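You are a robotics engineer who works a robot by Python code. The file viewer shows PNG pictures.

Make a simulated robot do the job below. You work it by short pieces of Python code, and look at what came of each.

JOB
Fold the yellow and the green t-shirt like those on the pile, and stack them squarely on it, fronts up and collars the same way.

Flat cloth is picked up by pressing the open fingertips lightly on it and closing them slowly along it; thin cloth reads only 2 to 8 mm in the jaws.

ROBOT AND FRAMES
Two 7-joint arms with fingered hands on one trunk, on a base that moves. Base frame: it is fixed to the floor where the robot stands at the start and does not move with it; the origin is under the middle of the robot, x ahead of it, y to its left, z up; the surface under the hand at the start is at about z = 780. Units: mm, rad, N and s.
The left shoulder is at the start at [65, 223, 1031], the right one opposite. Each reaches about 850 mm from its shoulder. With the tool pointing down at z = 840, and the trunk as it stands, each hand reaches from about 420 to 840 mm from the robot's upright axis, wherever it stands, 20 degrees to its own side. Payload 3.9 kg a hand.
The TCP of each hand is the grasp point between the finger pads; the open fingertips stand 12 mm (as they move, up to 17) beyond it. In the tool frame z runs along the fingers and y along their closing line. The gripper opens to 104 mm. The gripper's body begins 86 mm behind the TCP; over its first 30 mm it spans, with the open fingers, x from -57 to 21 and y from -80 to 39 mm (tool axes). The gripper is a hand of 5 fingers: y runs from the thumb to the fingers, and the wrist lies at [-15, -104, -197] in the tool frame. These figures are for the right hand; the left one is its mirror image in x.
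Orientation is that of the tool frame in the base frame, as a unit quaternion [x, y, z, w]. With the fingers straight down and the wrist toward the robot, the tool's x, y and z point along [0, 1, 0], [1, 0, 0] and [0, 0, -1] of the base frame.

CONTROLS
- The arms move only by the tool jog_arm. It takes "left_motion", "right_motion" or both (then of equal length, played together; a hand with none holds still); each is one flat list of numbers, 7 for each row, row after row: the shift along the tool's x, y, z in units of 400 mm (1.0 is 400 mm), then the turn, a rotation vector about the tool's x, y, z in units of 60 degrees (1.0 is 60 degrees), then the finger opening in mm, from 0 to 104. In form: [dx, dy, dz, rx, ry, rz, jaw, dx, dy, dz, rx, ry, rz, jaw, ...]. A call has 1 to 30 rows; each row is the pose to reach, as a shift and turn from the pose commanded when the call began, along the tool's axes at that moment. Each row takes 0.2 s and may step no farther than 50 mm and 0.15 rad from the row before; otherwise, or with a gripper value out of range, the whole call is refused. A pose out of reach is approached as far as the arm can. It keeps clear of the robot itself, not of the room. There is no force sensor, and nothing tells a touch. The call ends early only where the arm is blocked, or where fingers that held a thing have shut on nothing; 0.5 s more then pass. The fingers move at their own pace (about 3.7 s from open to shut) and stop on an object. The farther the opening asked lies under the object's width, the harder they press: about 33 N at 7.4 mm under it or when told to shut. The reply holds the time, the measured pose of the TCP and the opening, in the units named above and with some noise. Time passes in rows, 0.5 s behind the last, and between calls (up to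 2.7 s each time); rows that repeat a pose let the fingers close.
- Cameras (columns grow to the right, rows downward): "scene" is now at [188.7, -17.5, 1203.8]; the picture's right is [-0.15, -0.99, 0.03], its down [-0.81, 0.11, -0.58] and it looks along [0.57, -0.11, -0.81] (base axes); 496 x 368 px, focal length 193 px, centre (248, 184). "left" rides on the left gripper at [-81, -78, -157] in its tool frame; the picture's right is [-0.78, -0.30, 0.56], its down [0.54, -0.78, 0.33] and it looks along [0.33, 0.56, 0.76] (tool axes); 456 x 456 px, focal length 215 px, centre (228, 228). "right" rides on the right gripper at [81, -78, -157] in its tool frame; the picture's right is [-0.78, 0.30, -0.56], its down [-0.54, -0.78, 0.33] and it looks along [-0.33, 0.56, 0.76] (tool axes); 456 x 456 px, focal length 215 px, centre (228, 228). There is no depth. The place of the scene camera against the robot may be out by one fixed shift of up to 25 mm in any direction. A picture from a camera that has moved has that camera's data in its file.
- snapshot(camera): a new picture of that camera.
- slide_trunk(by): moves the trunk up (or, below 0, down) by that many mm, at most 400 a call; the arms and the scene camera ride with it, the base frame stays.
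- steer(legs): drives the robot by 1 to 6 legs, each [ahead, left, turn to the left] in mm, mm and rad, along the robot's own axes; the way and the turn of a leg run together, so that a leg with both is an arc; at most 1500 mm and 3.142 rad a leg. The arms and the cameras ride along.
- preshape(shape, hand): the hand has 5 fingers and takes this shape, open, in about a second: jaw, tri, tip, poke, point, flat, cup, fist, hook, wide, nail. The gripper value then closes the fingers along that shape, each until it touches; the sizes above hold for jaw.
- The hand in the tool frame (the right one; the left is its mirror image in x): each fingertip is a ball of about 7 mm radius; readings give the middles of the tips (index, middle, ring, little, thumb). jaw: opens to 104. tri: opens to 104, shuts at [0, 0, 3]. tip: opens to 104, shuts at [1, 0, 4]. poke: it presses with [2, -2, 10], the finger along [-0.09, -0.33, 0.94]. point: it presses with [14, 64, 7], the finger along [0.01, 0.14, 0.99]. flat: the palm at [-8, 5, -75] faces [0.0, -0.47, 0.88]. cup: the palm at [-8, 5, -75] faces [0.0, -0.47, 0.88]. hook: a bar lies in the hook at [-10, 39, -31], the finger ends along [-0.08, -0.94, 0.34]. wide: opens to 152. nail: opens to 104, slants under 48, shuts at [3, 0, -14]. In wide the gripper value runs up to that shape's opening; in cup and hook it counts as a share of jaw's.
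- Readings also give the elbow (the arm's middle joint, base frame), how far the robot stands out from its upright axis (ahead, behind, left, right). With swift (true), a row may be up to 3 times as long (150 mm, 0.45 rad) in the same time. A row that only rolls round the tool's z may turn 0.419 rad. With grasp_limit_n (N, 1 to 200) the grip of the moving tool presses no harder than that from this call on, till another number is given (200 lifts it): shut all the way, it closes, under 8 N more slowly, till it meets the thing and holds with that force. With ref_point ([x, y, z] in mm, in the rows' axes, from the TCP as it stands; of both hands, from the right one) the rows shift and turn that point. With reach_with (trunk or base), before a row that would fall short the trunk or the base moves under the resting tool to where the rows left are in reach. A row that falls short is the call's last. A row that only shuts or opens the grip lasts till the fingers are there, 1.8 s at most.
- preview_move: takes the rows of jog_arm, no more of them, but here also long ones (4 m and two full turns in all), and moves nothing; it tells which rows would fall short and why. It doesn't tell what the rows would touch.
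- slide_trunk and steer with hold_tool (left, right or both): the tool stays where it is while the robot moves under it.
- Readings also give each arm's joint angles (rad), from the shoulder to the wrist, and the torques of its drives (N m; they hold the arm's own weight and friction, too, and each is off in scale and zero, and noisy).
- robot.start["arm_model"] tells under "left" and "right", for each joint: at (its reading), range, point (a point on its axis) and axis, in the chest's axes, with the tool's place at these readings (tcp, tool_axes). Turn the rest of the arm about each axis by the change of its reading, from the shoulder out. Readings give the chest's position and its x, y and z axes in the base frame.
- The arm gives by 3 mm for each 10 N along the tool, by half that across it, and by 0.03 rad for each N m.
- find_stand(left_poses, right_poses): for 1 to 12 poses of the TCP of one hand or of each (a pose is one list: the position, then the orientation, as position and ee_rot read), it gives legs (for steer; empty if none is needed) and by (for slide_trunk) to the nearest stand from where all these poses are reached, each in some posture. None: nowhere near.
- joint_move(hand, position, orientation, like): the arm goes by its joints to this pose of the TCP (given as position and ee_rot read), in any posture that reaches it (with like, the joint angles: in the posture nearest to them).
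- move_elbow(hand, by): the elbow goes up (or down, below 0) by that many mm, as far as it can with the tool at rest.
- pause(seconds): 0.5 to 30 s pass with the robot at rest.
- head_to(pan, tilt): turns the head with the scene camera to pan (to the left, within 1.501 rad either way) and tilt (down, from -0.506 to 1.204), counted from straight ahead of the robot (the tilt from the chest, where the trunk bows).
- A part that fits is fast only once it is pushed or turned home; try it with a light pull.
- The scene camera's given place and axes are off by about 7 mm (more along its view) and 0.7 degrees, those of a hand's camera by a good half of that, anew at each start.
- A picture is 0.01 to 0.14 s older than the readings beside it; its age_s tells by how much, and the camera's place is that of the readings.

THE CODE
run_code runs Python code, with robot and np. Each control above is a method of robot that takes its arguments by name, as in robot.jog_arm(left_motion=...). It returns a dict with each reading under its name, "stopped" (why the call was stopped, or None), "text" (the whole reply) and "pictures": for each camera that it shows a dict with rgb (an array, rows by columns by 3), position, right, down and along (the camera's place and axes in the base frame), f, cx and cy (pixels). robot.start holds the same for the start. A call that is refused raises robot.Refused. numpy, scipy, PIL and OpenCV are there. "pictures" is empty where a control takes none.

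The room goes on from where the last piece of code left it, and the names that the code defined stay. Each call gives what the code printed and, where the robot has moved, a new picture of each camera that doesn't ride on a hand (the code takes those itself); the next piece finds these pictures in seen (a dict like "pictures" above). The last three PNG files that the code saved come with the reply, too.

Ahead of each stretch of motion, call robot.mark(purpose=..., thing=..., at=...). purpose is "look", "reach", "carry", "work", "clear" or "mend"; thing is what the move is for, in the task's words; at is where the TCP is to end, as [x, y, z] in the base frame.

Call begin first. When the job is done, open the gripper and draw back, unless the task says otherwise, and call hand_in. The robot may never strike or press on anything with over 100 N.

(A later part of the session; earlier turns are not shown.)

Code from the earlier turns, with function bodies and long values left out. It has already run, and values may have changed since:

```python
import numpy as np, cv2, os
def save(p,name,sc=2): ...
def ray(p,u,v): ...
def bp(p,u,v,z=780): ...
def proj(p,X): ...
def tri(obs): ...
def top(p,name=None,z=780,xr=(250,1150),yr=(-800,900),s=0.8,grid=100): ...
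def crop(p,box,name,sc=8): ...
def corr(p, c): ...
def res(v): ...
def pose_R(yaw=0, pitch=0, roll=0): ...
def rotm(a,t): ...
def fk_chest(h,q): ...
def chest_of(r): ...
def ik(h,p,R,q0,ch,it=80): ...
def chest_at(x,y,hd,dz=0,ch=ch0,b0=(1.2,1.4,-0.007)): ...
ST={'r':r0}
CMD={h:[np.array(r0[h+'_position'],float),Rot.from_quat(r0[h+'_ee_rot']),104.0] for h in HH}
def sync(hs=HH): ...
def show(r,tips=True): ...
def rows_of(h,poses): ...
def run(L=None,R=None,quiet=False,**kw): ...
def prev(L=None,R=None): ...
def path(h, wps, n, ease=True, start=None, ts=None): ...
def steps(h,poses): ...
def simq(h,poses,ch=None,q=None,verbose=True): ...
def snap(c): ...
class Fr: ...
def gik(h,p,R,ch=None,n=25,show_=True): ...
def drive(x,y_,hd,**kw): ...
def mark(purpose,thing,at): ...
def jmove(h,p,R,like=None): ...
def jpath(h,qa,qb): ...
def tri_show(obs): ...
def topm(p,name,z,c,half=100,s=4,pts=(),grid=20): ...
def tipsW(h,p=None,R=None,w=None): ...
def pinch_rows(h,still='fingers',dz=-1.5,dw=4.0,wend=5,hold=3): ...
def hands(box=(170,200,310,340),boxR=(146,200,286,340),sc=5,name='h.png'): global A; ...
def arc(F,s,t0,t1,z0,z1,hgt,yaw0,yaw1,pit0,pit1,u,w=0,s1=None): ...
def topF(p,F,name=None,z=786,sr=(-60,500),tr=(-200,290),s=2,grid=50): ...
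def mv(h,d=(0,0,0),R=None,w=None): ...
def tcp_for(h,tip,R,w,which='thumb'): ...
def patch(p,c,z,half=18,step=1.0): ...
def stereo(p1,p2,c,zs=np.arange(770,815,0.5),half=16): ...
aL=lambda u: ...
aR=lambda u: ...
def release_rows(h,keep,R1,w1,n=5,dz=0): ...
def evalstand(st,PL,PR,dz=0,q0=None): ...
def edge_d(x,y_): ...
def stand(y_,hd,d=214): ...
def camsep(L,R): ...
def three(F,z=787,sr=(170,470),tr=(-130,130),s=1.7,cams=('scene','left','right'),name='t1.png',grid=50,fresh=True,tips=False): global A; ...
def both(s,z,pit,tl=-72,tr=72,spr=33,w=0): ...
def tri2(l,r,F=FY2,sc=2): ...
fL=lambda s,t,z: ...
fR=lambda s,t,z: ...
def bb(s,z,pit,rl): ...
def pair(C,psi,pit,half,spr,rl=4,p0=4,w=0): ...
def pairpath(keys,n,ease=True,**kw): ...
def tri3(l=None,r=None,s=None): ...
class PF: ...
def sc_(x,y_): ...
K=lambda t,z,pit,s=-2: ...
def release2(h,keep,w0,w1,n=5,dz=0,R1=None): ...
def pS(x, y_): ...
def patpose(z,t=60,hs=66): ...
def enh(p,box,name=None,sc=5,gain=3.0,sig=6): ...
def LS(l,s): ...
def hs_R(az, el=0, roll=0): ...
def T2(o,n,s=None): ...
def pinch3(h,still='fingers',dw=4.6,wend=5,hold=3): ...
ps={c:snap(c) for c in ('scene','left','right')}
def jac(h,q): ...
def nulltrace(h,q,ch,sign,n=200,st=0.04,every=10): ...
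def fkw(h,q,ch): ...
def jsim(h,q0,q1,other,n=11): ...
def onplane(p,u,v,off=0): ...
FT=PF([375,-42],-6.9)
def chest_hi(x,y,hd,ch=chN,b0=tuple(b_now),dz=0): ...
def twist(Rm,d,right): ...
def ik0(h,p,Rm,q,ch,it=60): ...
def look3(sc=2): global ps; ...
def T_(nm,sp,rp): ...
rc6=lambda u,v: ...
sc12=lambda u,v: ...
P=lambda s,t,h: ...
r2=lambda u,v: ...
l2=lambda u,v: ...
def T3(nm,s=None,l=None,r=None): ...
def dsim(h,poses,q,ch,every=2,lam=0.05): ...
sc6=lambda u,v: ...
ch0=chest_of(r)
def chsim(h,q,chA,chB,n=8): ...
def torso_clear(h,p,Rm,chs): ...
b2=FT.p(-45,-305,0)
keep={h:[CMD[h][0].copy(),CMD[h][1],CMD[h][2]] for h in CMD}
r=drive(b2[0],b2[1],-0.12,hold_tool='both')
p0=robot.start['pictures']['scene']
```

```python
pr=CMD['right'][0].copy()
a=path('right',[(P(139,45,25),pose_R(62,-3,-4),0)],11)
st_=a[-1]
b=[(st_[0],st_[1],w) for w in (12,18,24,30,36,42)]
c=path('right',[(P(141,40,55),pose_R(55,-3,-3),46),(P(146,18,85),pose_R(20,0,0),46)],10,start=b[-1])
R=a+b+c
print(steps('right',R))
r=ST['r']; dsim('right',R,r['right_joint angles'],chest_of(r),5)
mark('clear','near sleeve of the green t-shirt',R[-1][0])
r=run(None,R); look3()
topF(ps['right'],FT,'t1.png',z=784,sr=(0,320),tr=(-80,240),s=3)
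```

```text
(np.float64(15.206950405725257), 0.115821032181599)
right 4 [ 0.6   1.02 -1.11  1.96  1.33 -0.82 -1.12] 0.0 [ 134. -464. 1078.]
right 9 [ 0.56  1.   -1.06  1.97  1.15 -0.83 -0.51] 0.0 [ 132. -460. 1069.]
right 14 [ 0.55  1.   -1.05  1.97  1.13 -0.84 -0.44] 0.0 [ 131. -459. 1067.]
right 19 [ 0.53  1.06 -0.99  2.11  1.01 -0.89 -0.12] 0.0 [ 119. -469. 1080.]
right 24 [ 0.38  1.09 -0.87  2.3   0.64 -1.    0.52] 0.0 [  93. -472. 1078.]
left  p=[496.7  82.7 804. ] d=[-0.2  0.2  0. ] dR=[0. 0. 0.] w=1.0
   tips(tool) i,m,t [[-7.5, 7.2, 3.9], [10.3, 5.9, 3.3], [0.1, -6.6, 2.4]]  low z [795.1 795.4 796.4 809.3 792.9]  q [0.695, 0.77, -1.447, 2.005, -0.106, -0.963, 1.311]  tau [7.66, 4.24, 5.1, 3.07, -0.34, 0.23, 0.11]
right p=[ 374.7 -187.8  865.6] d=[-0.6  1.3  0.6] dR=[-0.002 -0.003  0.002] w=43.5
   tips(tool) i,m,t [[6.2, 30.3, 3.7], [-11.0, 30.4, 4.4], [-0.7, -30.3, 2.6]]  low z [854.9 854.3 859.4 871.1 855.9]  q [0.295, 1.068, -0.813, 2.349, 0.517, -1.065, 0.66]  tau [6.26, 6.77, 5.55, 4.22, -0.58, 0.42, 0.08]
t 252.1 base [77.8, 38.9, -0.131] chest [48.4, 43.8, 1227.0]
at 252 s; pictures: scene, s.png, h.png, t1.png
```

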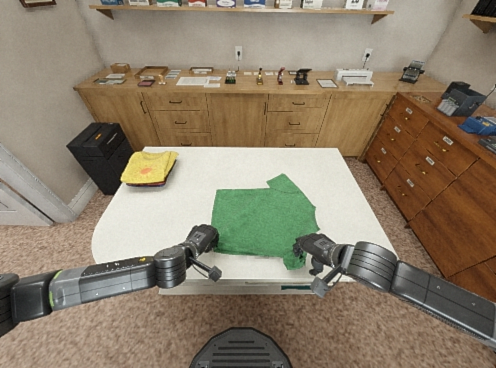

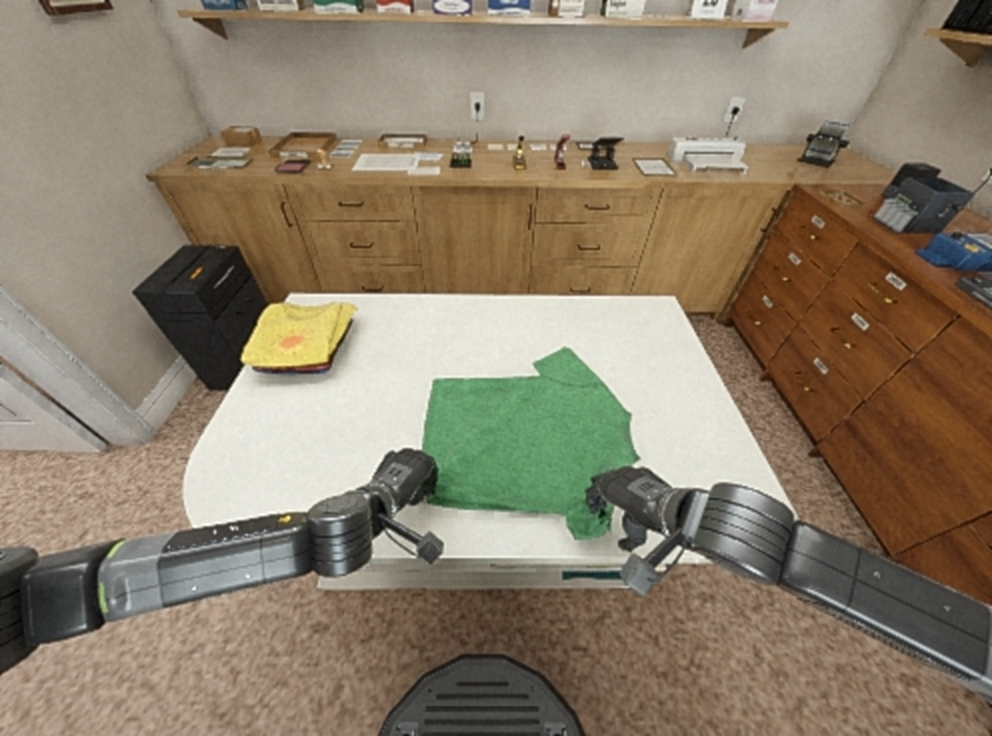

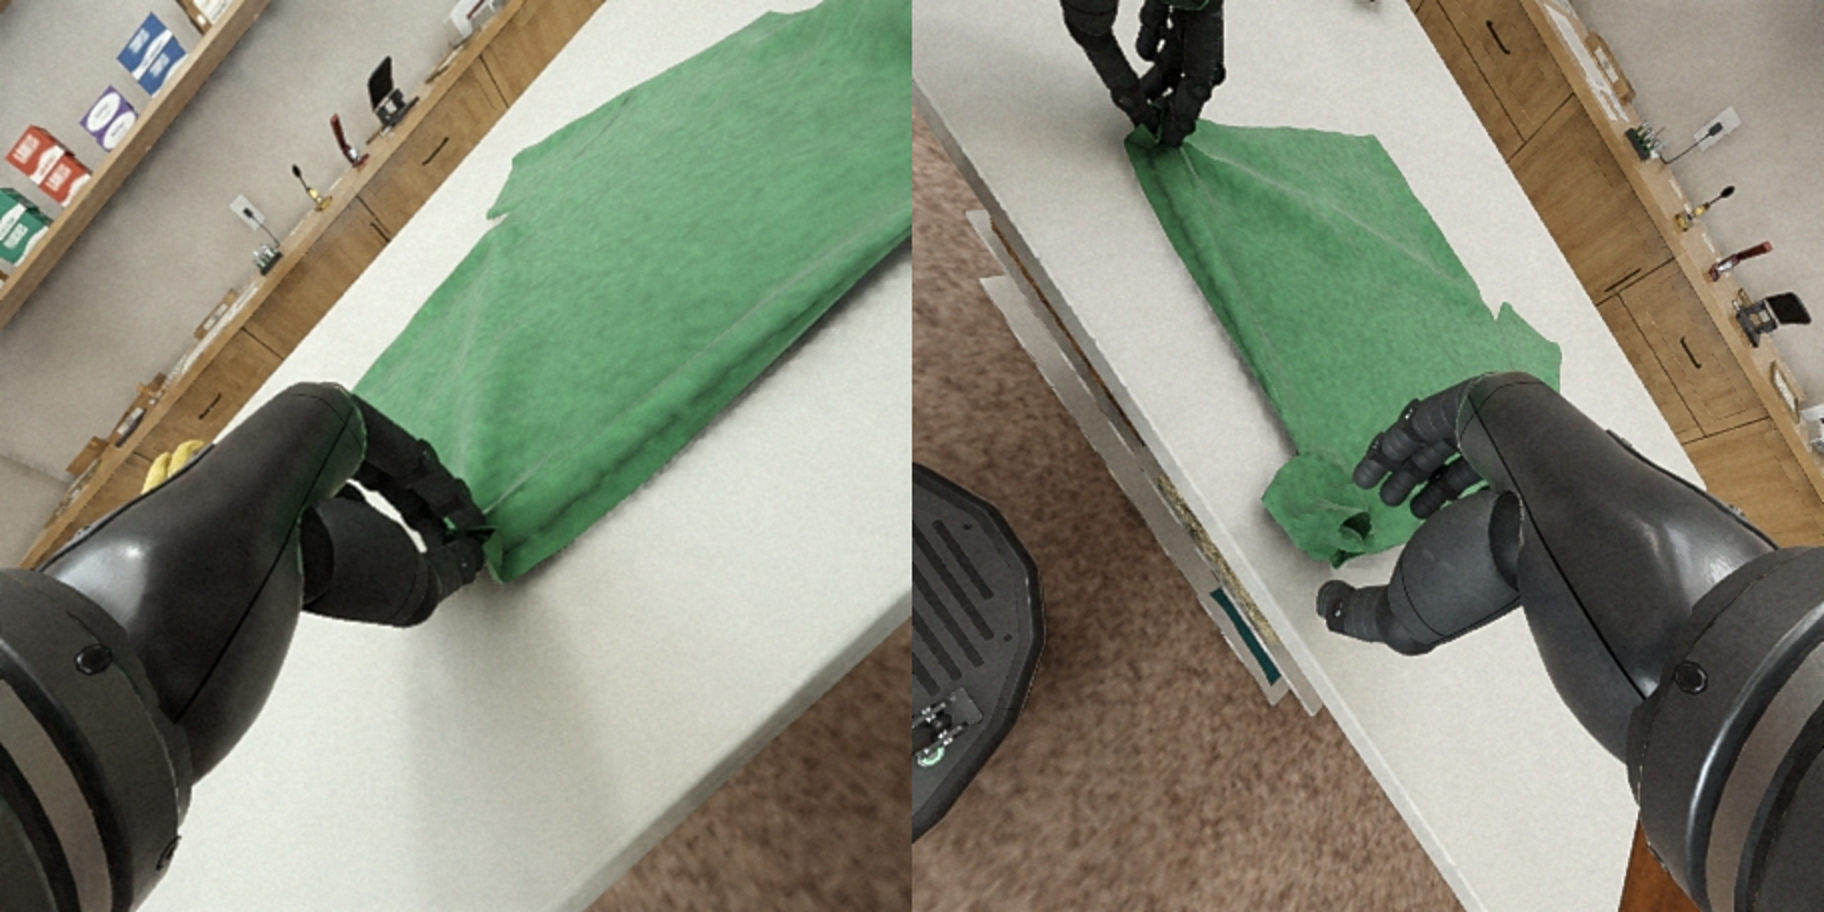

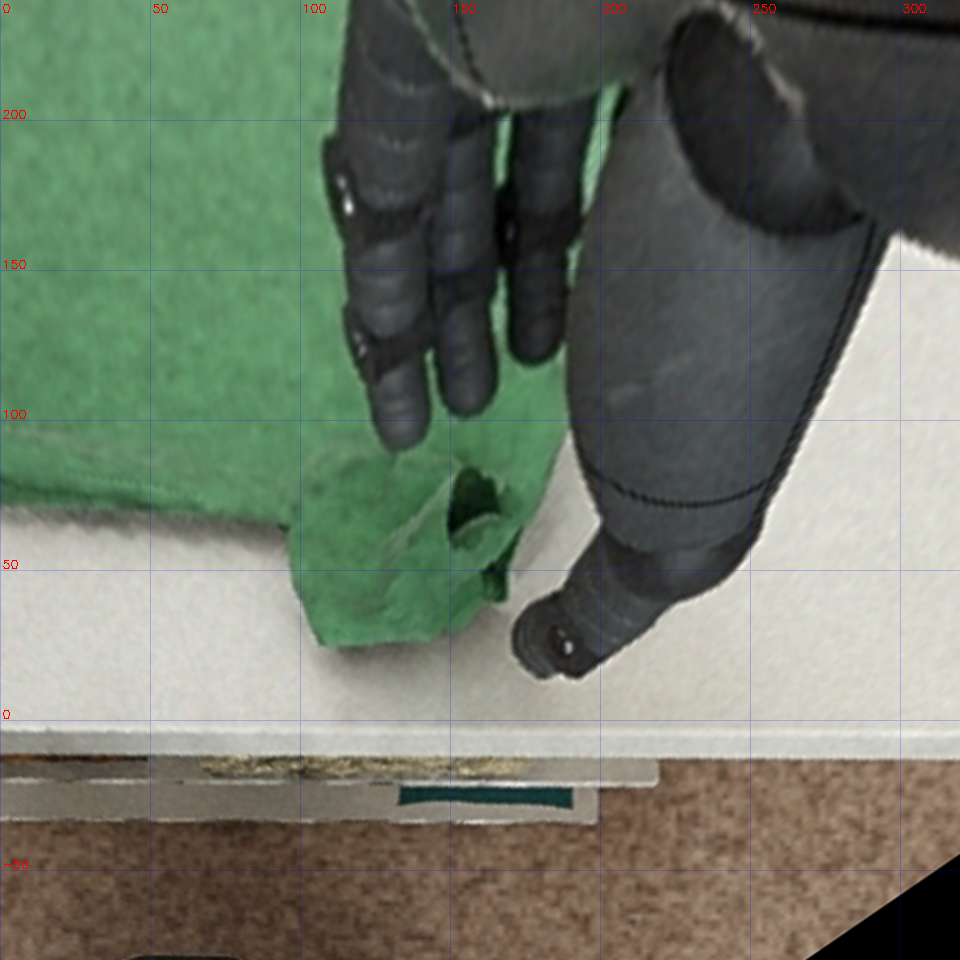

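```python
crop(ps['right'],(165,215,255,295),'c1.png',13)
enh(ps['scene'],(275,235,320,275),'c2.png',22,1.5,3)
topF(ps['scene'],FT,'t1.png',z=784,sr=(-250,400),tr=(-40,560),s=1.7)
```

```text
at 252 s; pictures: c1.png, c2.png, t1.png
```

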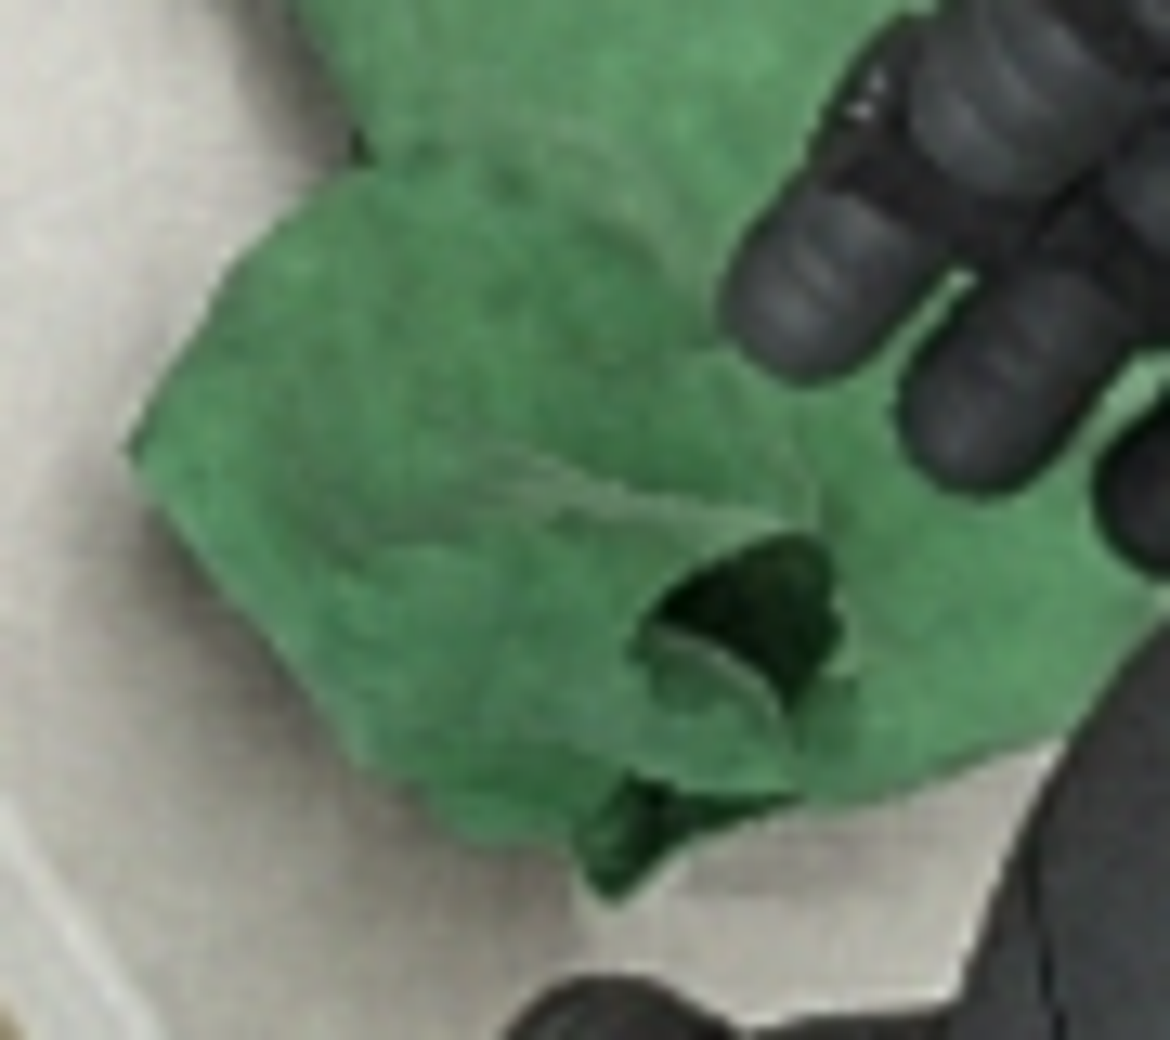

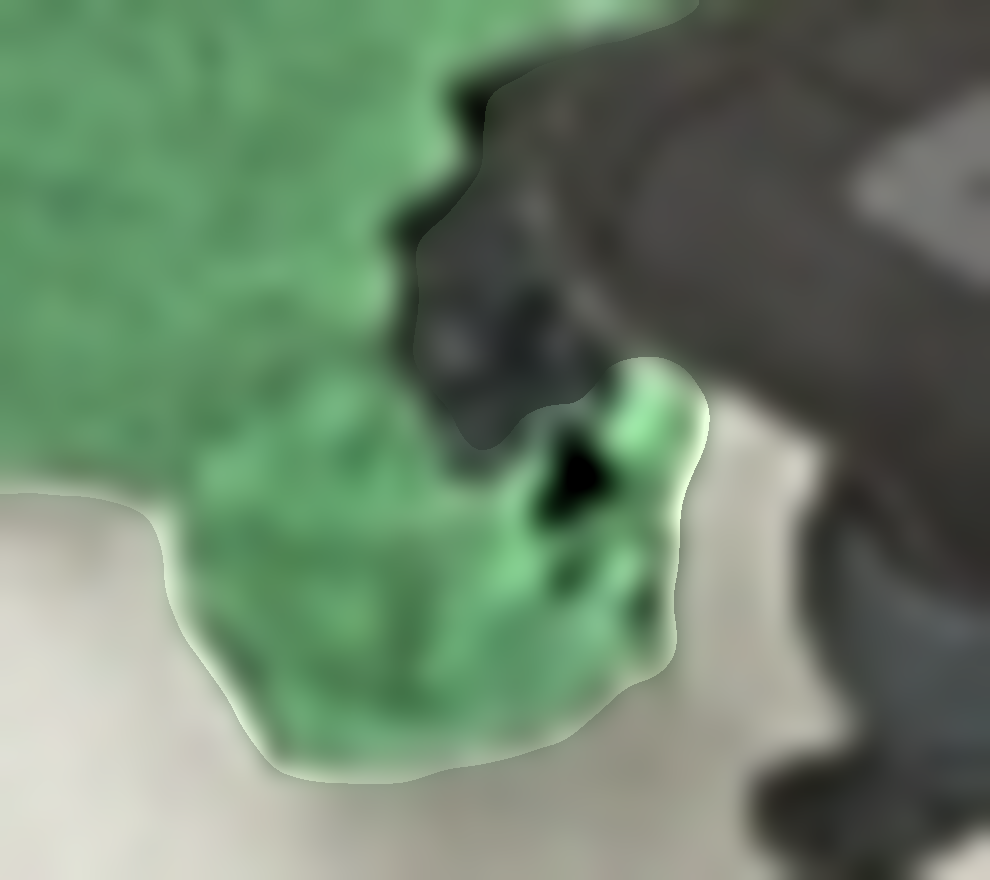

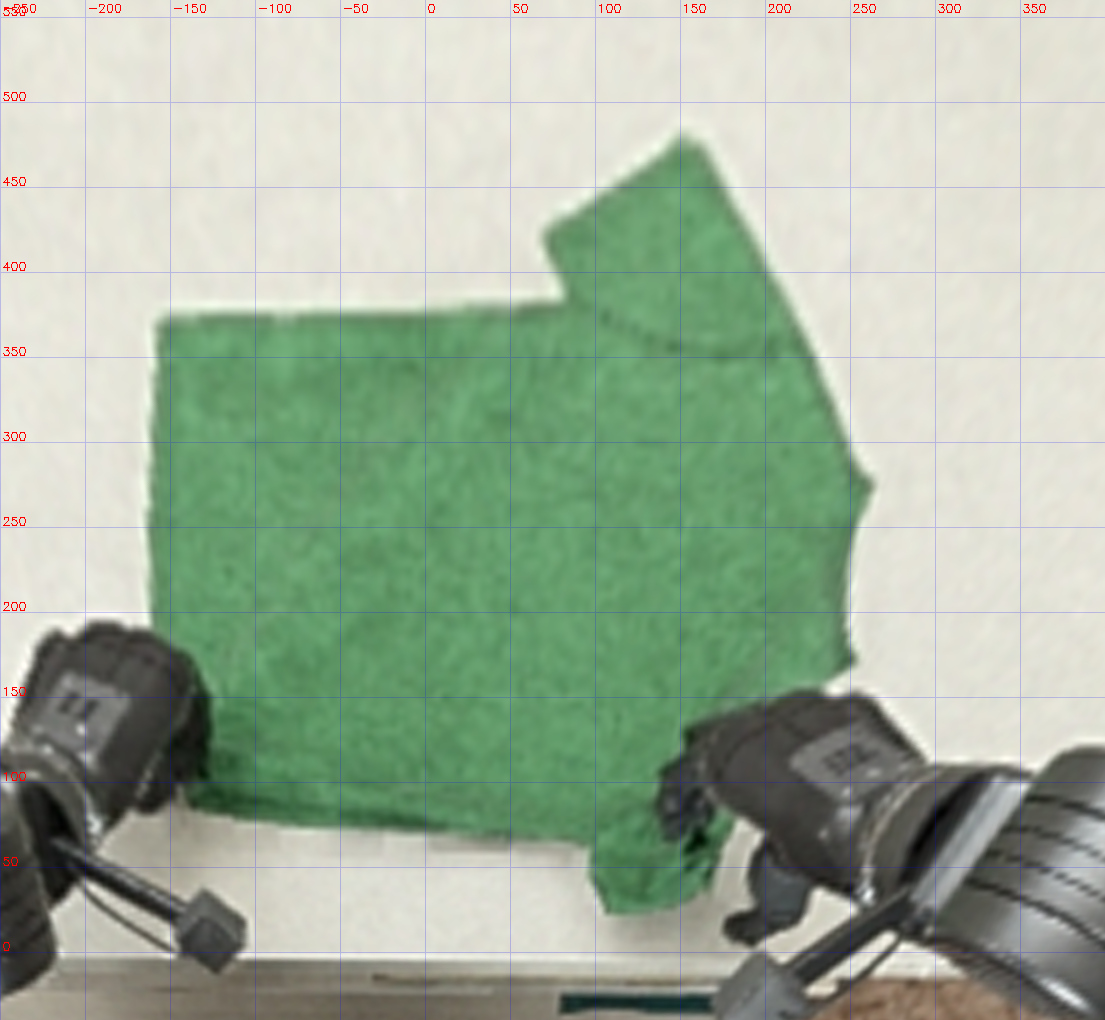

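```python
rc=lambda u,v:(165+u/13-.5,215+v/13-.5); sc=lambda u,v:(275+u/22-.5,235+v/22-.5)
T3('low corner',s=sc(275,768),r=rc(128,455))
T3('edge mid',s=sc(565,740),r=rc(360,765))
T3('tip',s=sc(672,665),r=rc(612,900))
T3('tunnel',s=sc(575,480),r=rc(765,605))
T3('armpit',s=sc(160,510),r=rc(362,165))
for nm,q in (('low corner',(128,455)),('mid',(360,765)),('e2',(480,840)),('tip',(612,900)),('notch',(800,805)),('edge',(1060,740))):
    print(nm,[FT.st(bp(ps['right'],*rc(*q),z)).round().tolist() for z in (784,795,805)])
crop(ps['left'],(360,0,456,130),'c1.png',8)
```

```text
low corner s,t [106.  26.] h 1 [[0.1, -0.2], [-0.5, 0.1]]
edge mid s,t [140.  17.] h 29 [[-0.5, 0.7], [2.4, 0.1]]
tip s,t [166.  36.] h 10 [[0.1, -0.0], [-0.2, -0.1]]
tunnel s,t [150.  56.] h 30 [[-0.0, 0.0], [0.1, 0.0]]
armpit s,t [94. 65.] h 0 [[0.1, -0.2], [-0.5, -0.0]]
low corner [[106.0, 25.0], [106.0, 20.0], [106.0, 15.0]]
mid [[142.0, 26.0], [140.0, 21.0], [139.0, 16.0]]
e2 [[155.0, 32.0], [152.0, 26.0], [150.0, 21.0]]
tip [[167.0, 40.0], [165.0, 34.0], [162.0, 29.0]]
notch [[173.0, 64.0], [170.0, 57.0], [168.0, 50.0]]
edge [[188.0, 96.0], [184.0, 88.0], [181.0, 80.0]]
at 252 s; pictures: c1.png
```

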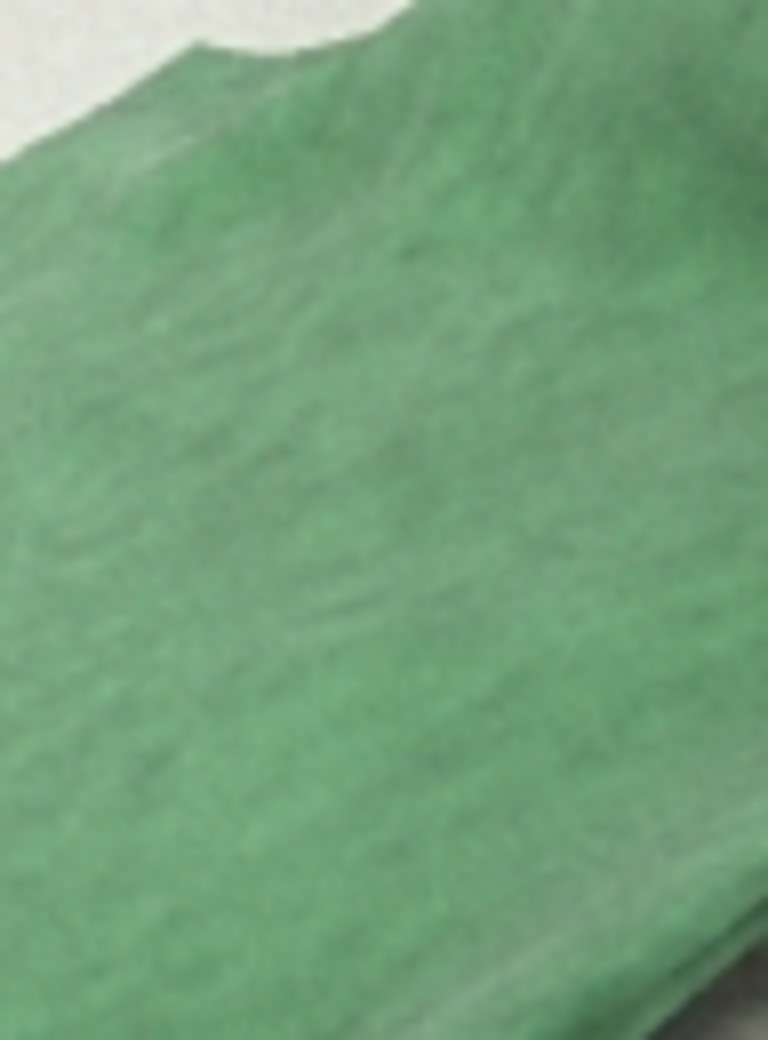

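```python
Rg=pose_R(18,35,0)
R=path('right',[(P(165,2,42),Rg,28)],9)
print(steps('right',R))
r=ST['r']; dsim('right',R,r['right_joint angles'],chest_of(r),3)
print(tipsW('right',R[-1][0],Rg,28))
mark('reach','near sleeve of the green t-shirt',R[-1][0])
old=ps
r=run(None,R); look3()
crop(ps['right'],(150,190,290,330),'c1.png',8)
```

```text
(np.float64(6.880030786345413), 0.08476665347008361)
right 2 [ 0.07  1.14 -0.75  2.34  0.21 -0.78  0.81] 0.0 [  43. -475. 1080.]
right 5 [-0.36  1.07 -0.51  2.26 -0.37 -0.45  1.12] 0.0 [ -20. -457. 1066.]
right 8 [-0.61  0.77 -0.21  2.14 -0.72 -0.11  1.22] 0.0 [ -92. -390. 1023.]
[[ 373.851 -194.314  830.768]
 [ 379.104 -210.482  830.768]
 [ 341.66  -211.082  806.924]]
left  p=[496.   82.8 804.3] d=[-0.9  0.3  0.3] dR=[0. 0. 0.] w=1.0
   tips(tool) i,m,t [[-7.5, 7.2, 3.9], [10.3, 5.9, 3.3], [0.1, -6.6, 2.4]]  low z [795.4 795.7 796.7 809.6 793.2]  q [0.695, 0.77, -1.447, 2.007, -0.105, -0.963, 1.309]  tau [7.99, 3.12, 5.27, 3.24, -0.4, 0.19, 0.01]
right p=[ 356.8 -204.8  823.4] d=[-0.4  1.2  1.4] dR=[-0.004  0.001  0.003] w=28.9
   tips(tool) i,m,t [[6.2, 20.2, 4.1], [-10.9, 20.7, 3.4], [0.0, -22.1, 2.8]]  low z [824.6 825.5 828.5 839.7 801.5]  q [-0.614, 0.789, -0.222, 2.149, -0.749, -0.127, 1.25]  tau [0.55, 6.03, 3.52, 5.63, -0.11, 0.14, 0.1]
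t 255.0 base [77.8, 38.9, -0.131] chest [47.4, 44.0, 1226.5]
at 255 s; pictures: scene, s.png, h.png, c1.png
```

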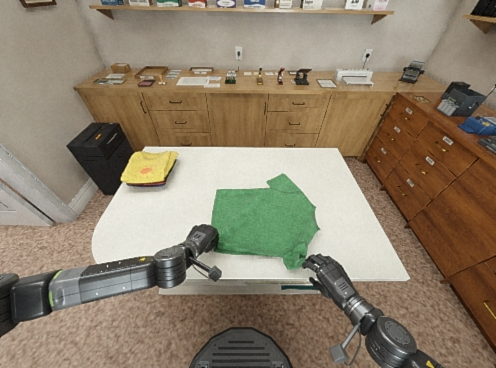

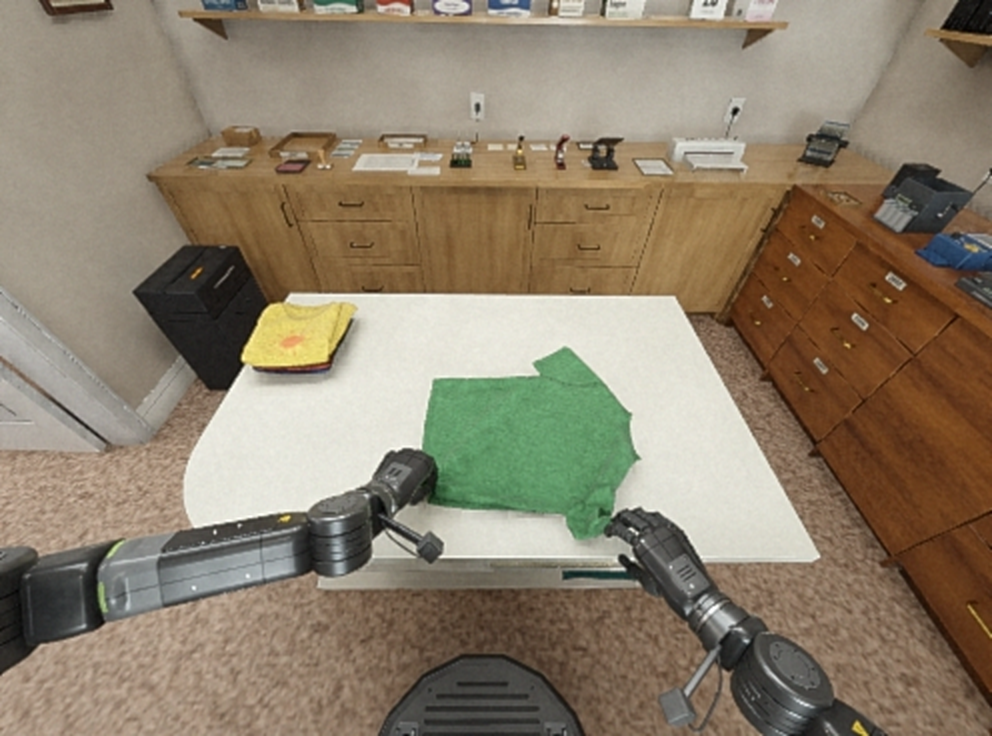

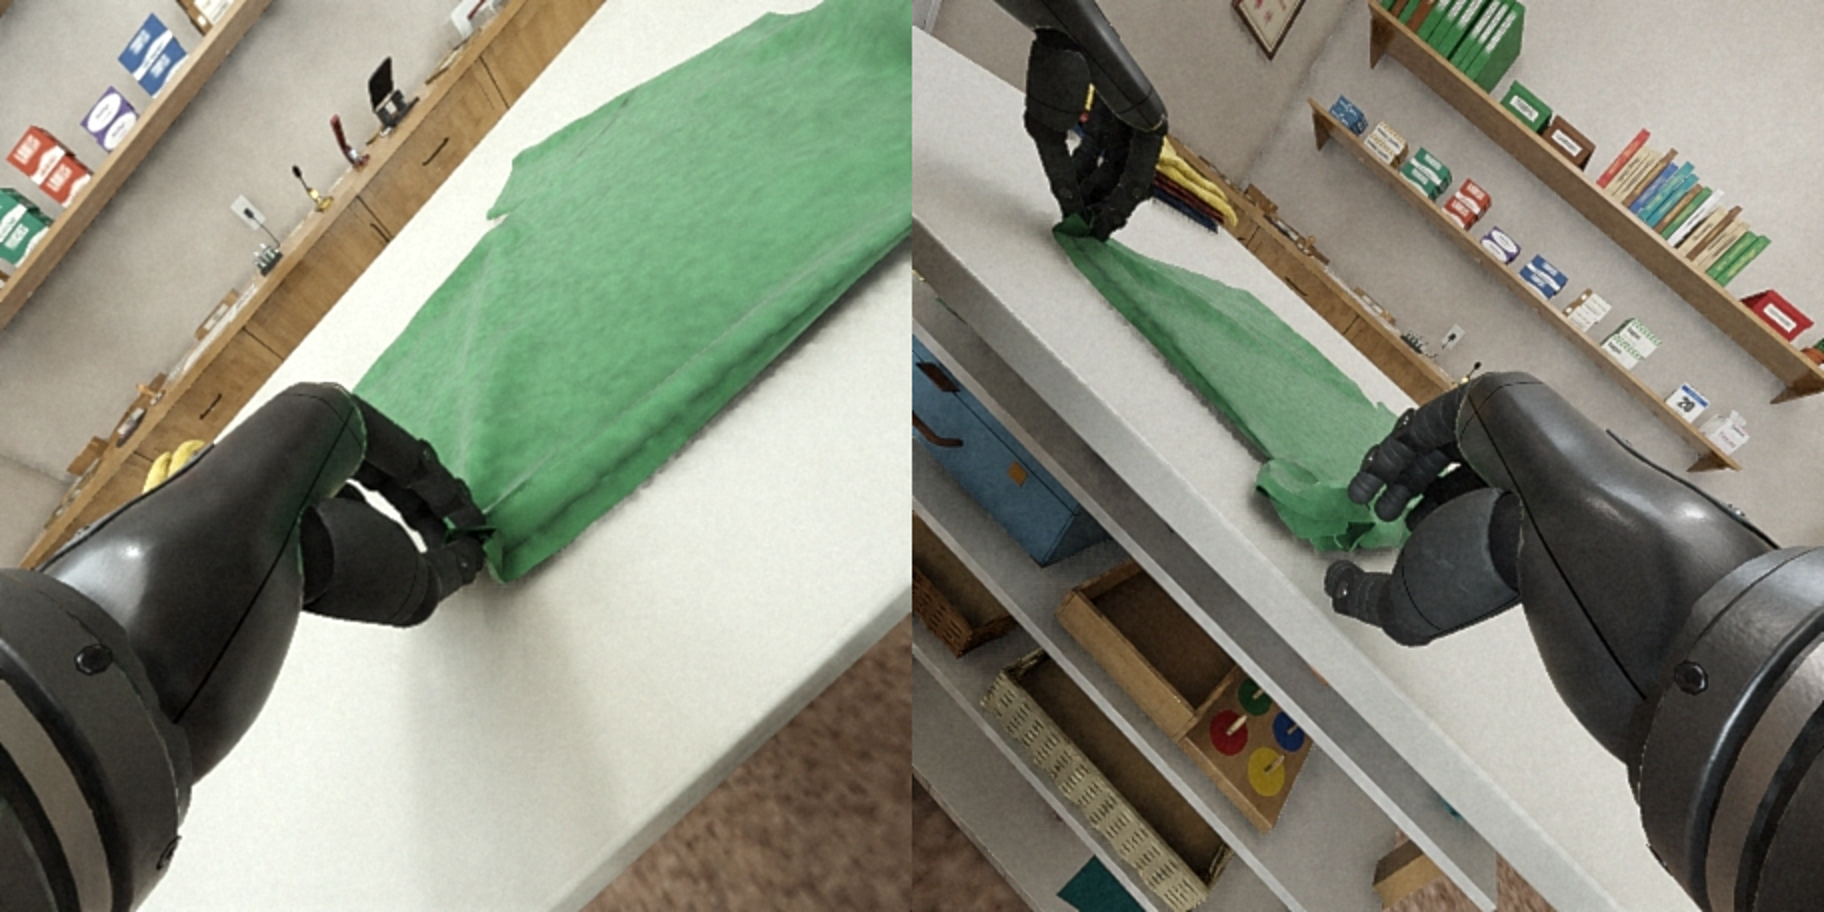

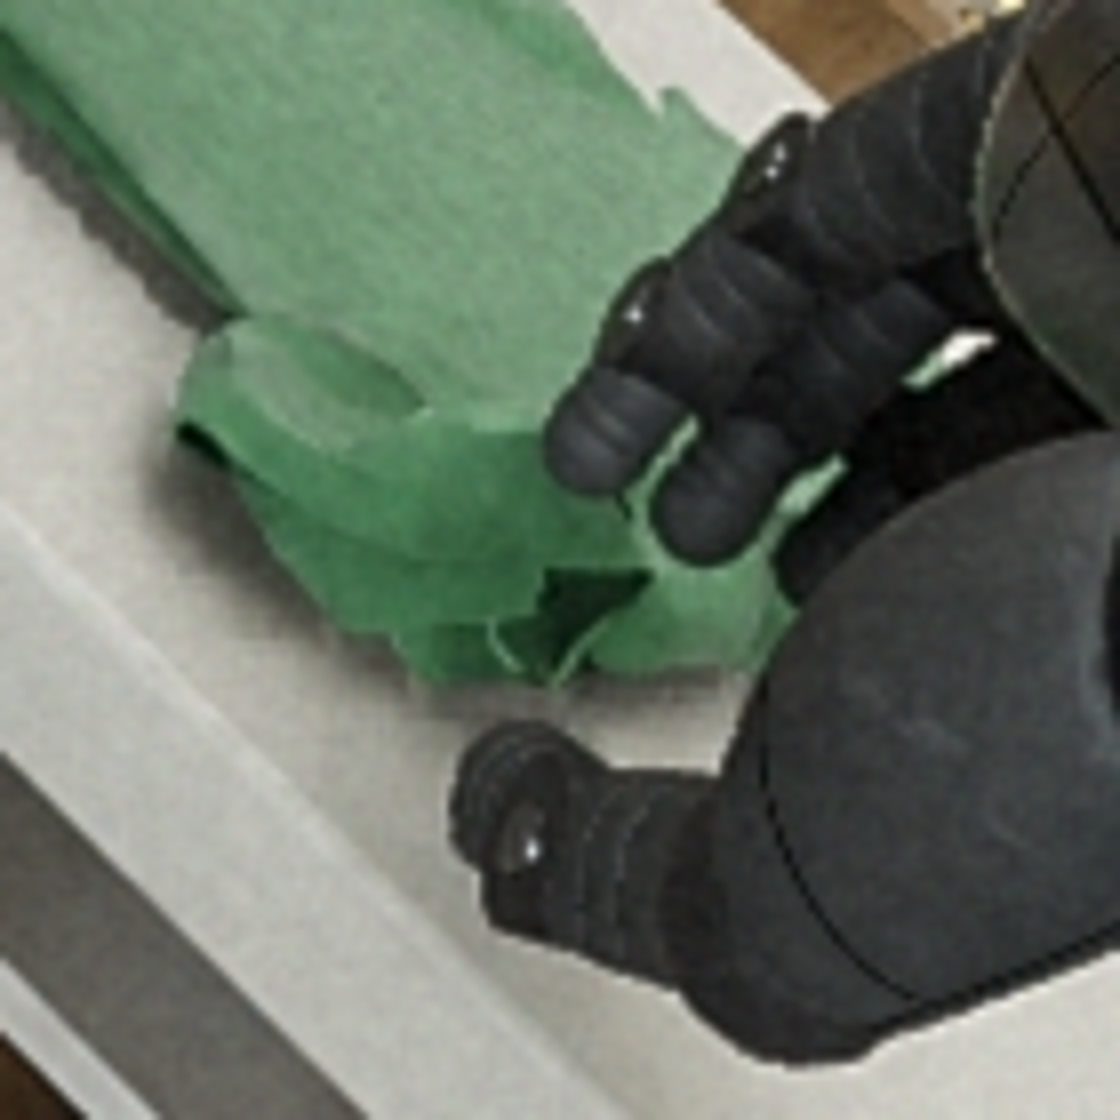

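```python
enh(ps['right'],(165,222,255,282),'c1.png',15,1.5,5)
enh(old['right'],(165,222,245,292),'c2.png',15,1.5,5)
enh(ps['scene'],(275,215,330,275),'c3.png',16,2.0,3)
for q in ((128,455),(360,765),(430,800),(480,840),(612,900),(640,780),(800,805),(645,630),(765,605)):
    o=[]
    for z in (781,790,800,810):
        X=bp(old['right'],*rc(*q),z); uv=proj(ps['right'],X); o.append((z-780,round((uv[0]+.5-165)*15),round((uv[1]+.5-222)*15)))
    print(q,o)
```

```text
Traceback (most recent call last):
  File "code118", line 8, in <module>
    X=bp(old['right'],*rc(*q),z); uv=proj(ps['right'],X); o.append((z-780,round((uv[0]+.5-165)*15),round((uv[1]+.5-222)*15)))
                                                                          ~~~~~^^^^^^^^^^^^^^^^^^^
TypeError: type numpy.ndarray doesn't define __round__ method
at 255 s; pictures: c1.png, c2.png, c3.png
```

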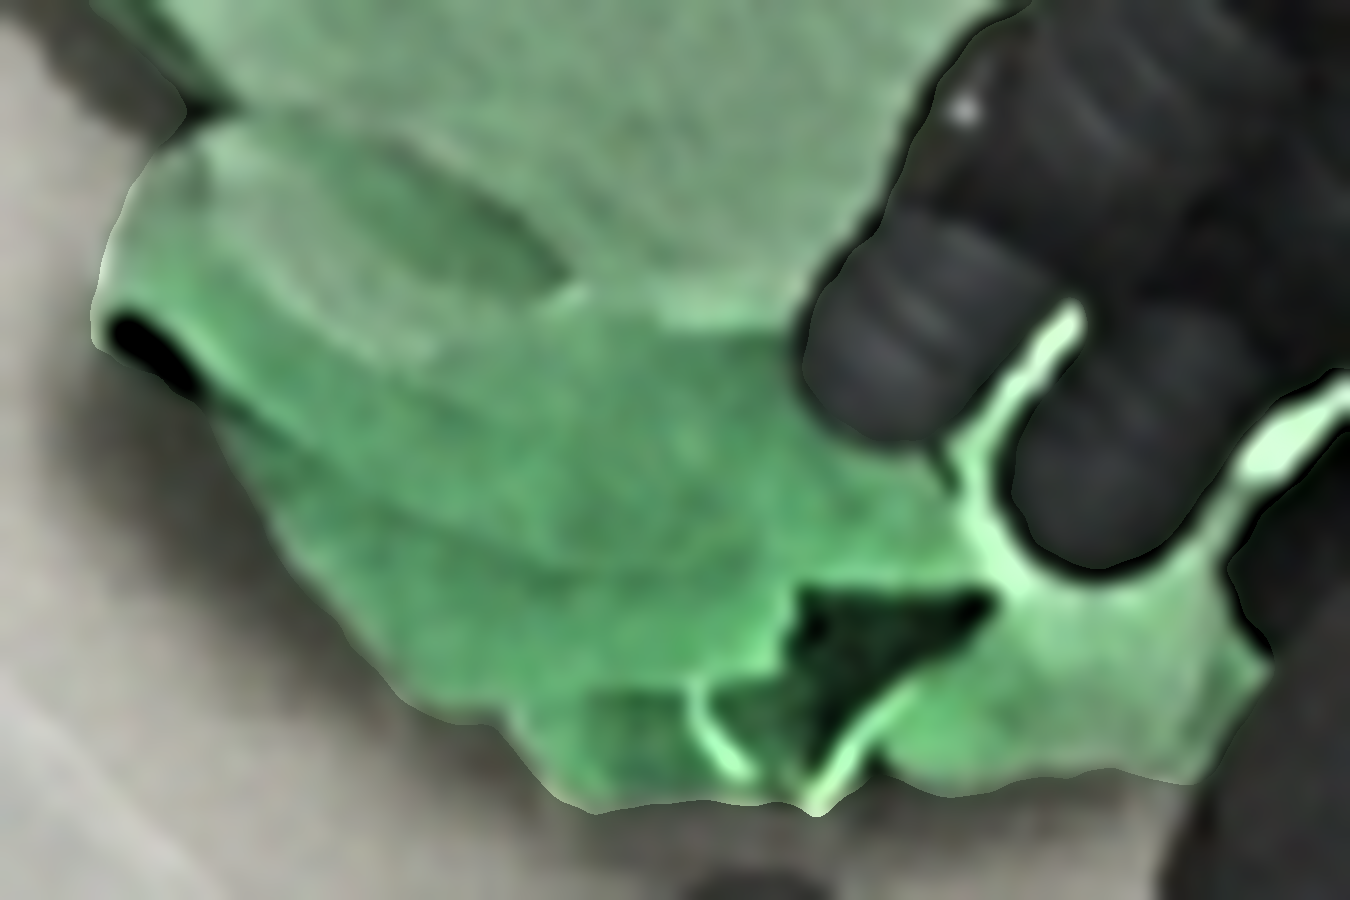

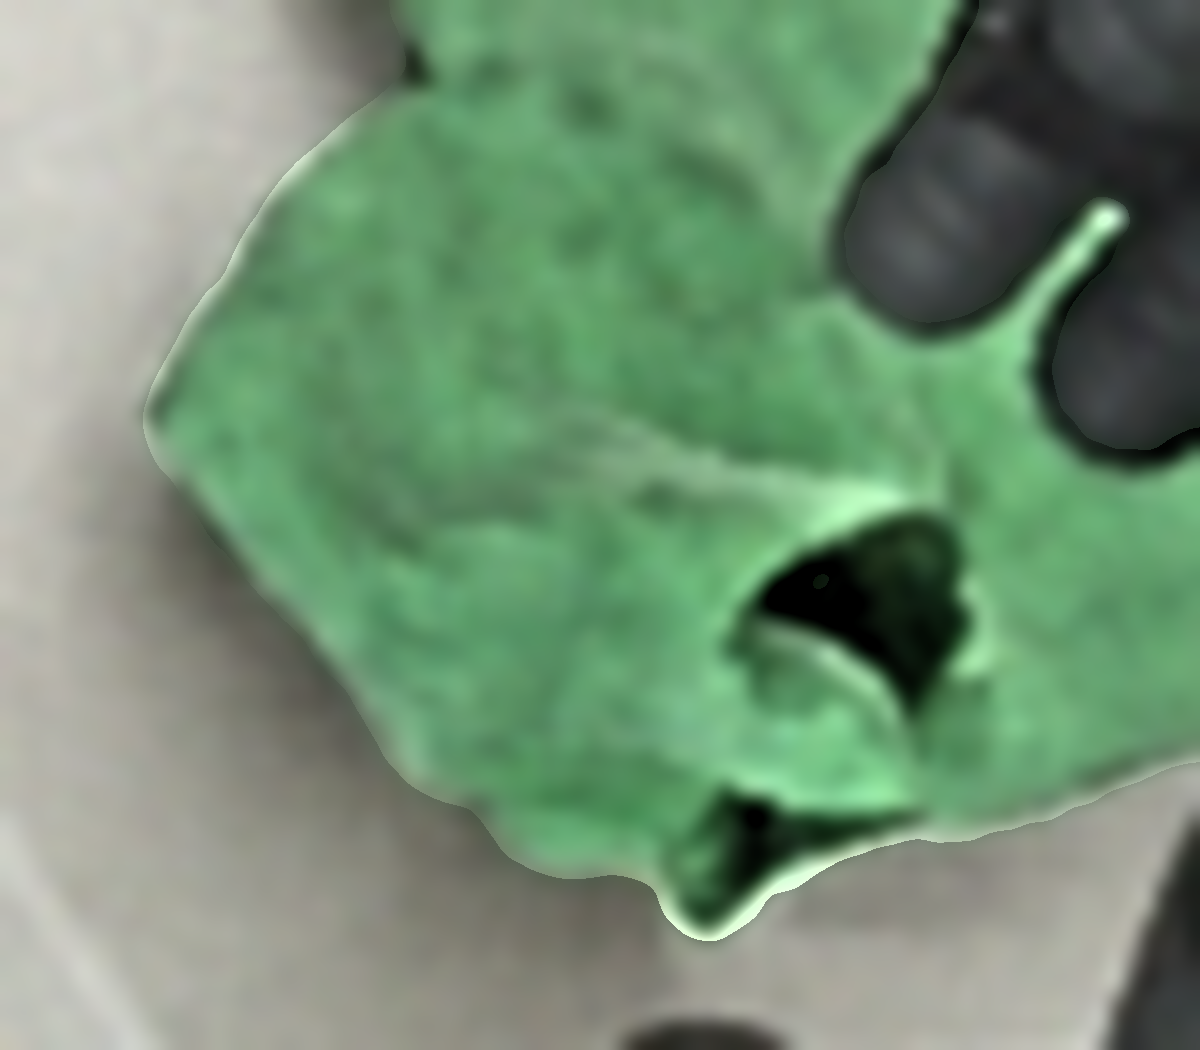

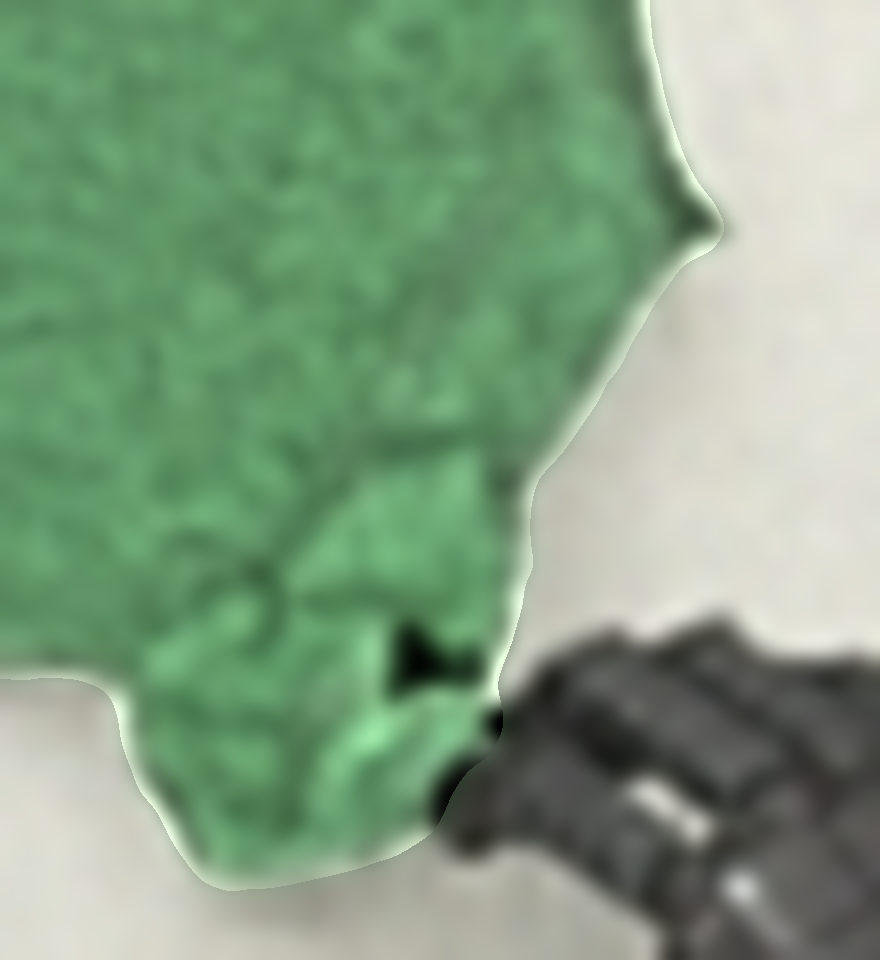

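```python
n15=lambda u,v:(165+u/15-.5,222+v/15-.5)
for nm,a,b in (('low corner',(148,420),(95,335)),('top layer corner',(420,785),(420,708)),('notch',(480,808),(500,712)),('under piece',(530,862),(592,812)),('tip',(710,935),(818,812)),('notch2',(735,795),(797,590)),('notch3',(920,815),(995,598))):
    X,res=tri([(old['right'],*n15(*a)),(ps['right'],*n15(*b))]); print(nm,FT.st(X).round(),round(X[2]-780),np.round(res,1).tolist())
topF(ps['scene'],FT,'t1.png',z=784,sr=(50,300),tr=(-20,230),s=4)
```

```text
low corner [106.  23.] 9 [[-0.0, -0.0], [0.0, 0.0]]
top layer corner [142.  26.] 3 [[-0.8, -0.6], [1.1, 0.5]]
notch [146.  28.] 6 [[-0.7, -0.5], [0.9, 0.4]]
under piece [154.  31.] 3 [[0.3, 0.2], [-0.4, -0.2]]
tip [166.  35.] 14 [[0.2, 0.2], [-0.3, -0.2]]
notch2 [155.  37.] 24 [[-0.5, -0.4], [0.7, 0.3]]
notch3 [165.  47.] 30 [[-0.1, -0.1], [0.1, 0.1]]
at 255 s; pictures: t1.png
```

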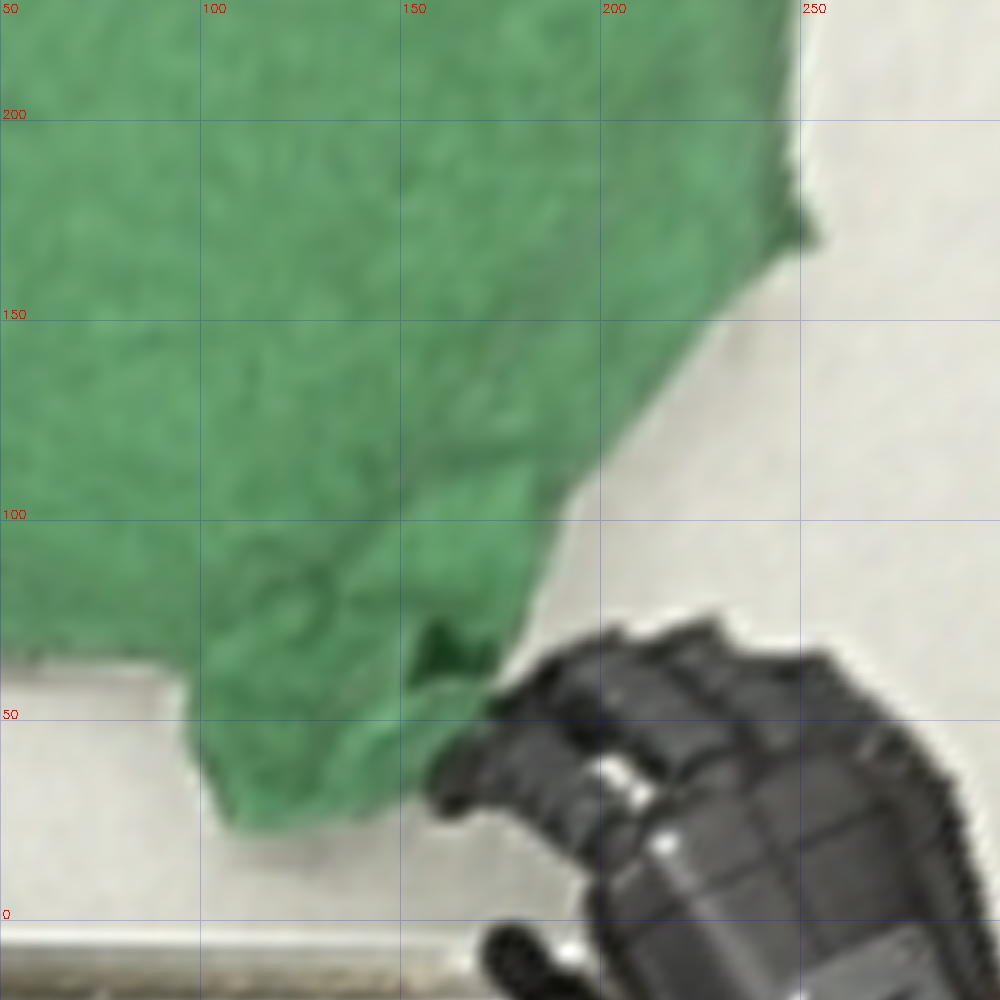

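```python
Rg=pose_R(16,22,0)
a=path('right',[(P(160,28,40),pose_R(17,28),27),(P(158,36,20.5),Rg,26)],7)
b=[(a[-1][0],Rg,w) for w in (21,16,11,6,0,0,0)]
R=a+b
print(steps('right',R),[ (FT.st(x).round().tolist(),round(x[2]-780,1)) for x in tipsW('right',a[-1][0],Rg,26)])
r=ST['r']; dsim('right',a,r['right_joint angles'],chest_of(r),3)
mark('reach','near sleeve of the green t-shirt',R[-1][0])
r=run(None,R,grasp_limit_n=12); look3()
crop(ps['right'],(150,190,290,330),'c1.png',8)
```

```text
(np.float64(8.219326874666045), 0.040818465203259005) [([145.0, 52.0], np.float64(24.3)), ([160.0, 59.0], np.float64(24.3)), ([165.0, 19.0], np.float64(9.9))]
right 2 [-0.38  0.96 -0.47  2.15 -0.57 -0.34  1.24] 0.0 [ -32. -436. 1040.]
right 5 [-0.15  1.02 -0.67  2.14 -0.35 -0.48  1.15] 0.0 [   8. -450. 1045.]
left  p=[496.5  82.7 804.1] d=[-0.4  0.2  0.1] dR=[0. 0. 0.] w=1.0
   tips(tool) i,m,t [[-7.5, 7.2, 3.9], [10.3, 5.9, 3.3], [0.1, -6.6, 2.4]]  low z [795.2 795.5 796.5 809.4 793. ]  q [0.695, 0.77, -1.447, 2.007, -0.105, -0.963, 1.309]  tau [7.47, 3.46, 4.77, 2.34, -0.46, 0.22, 0.05]
right p=[ 391.6 -201.8  801. ] d=[-0.2  1.4  0.5] dR=[-0.002  0.001 -0.001] w=6.7
   tips(tool) i,m,t [[6.1, 9.8, 3.5], [-11.3, 8.2, 2.2], [-0.3, -4.0, -0.9]]  low z [794.4 795.  795.7 808.3 793.3]  q [-0.131, 1.016, -0.7, 2.136, -0.318, -0.51, 1.121]  tau [3.96, 8.01, 4.69, 5.14, -0.5, 0.34, 0.01]
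t 259.5 base [77.8, 38.9, -0.131] chest [48.0, 43.8, 1226.6]
at 259 s; pictures: scene, s.png, h.png, c1.png
```

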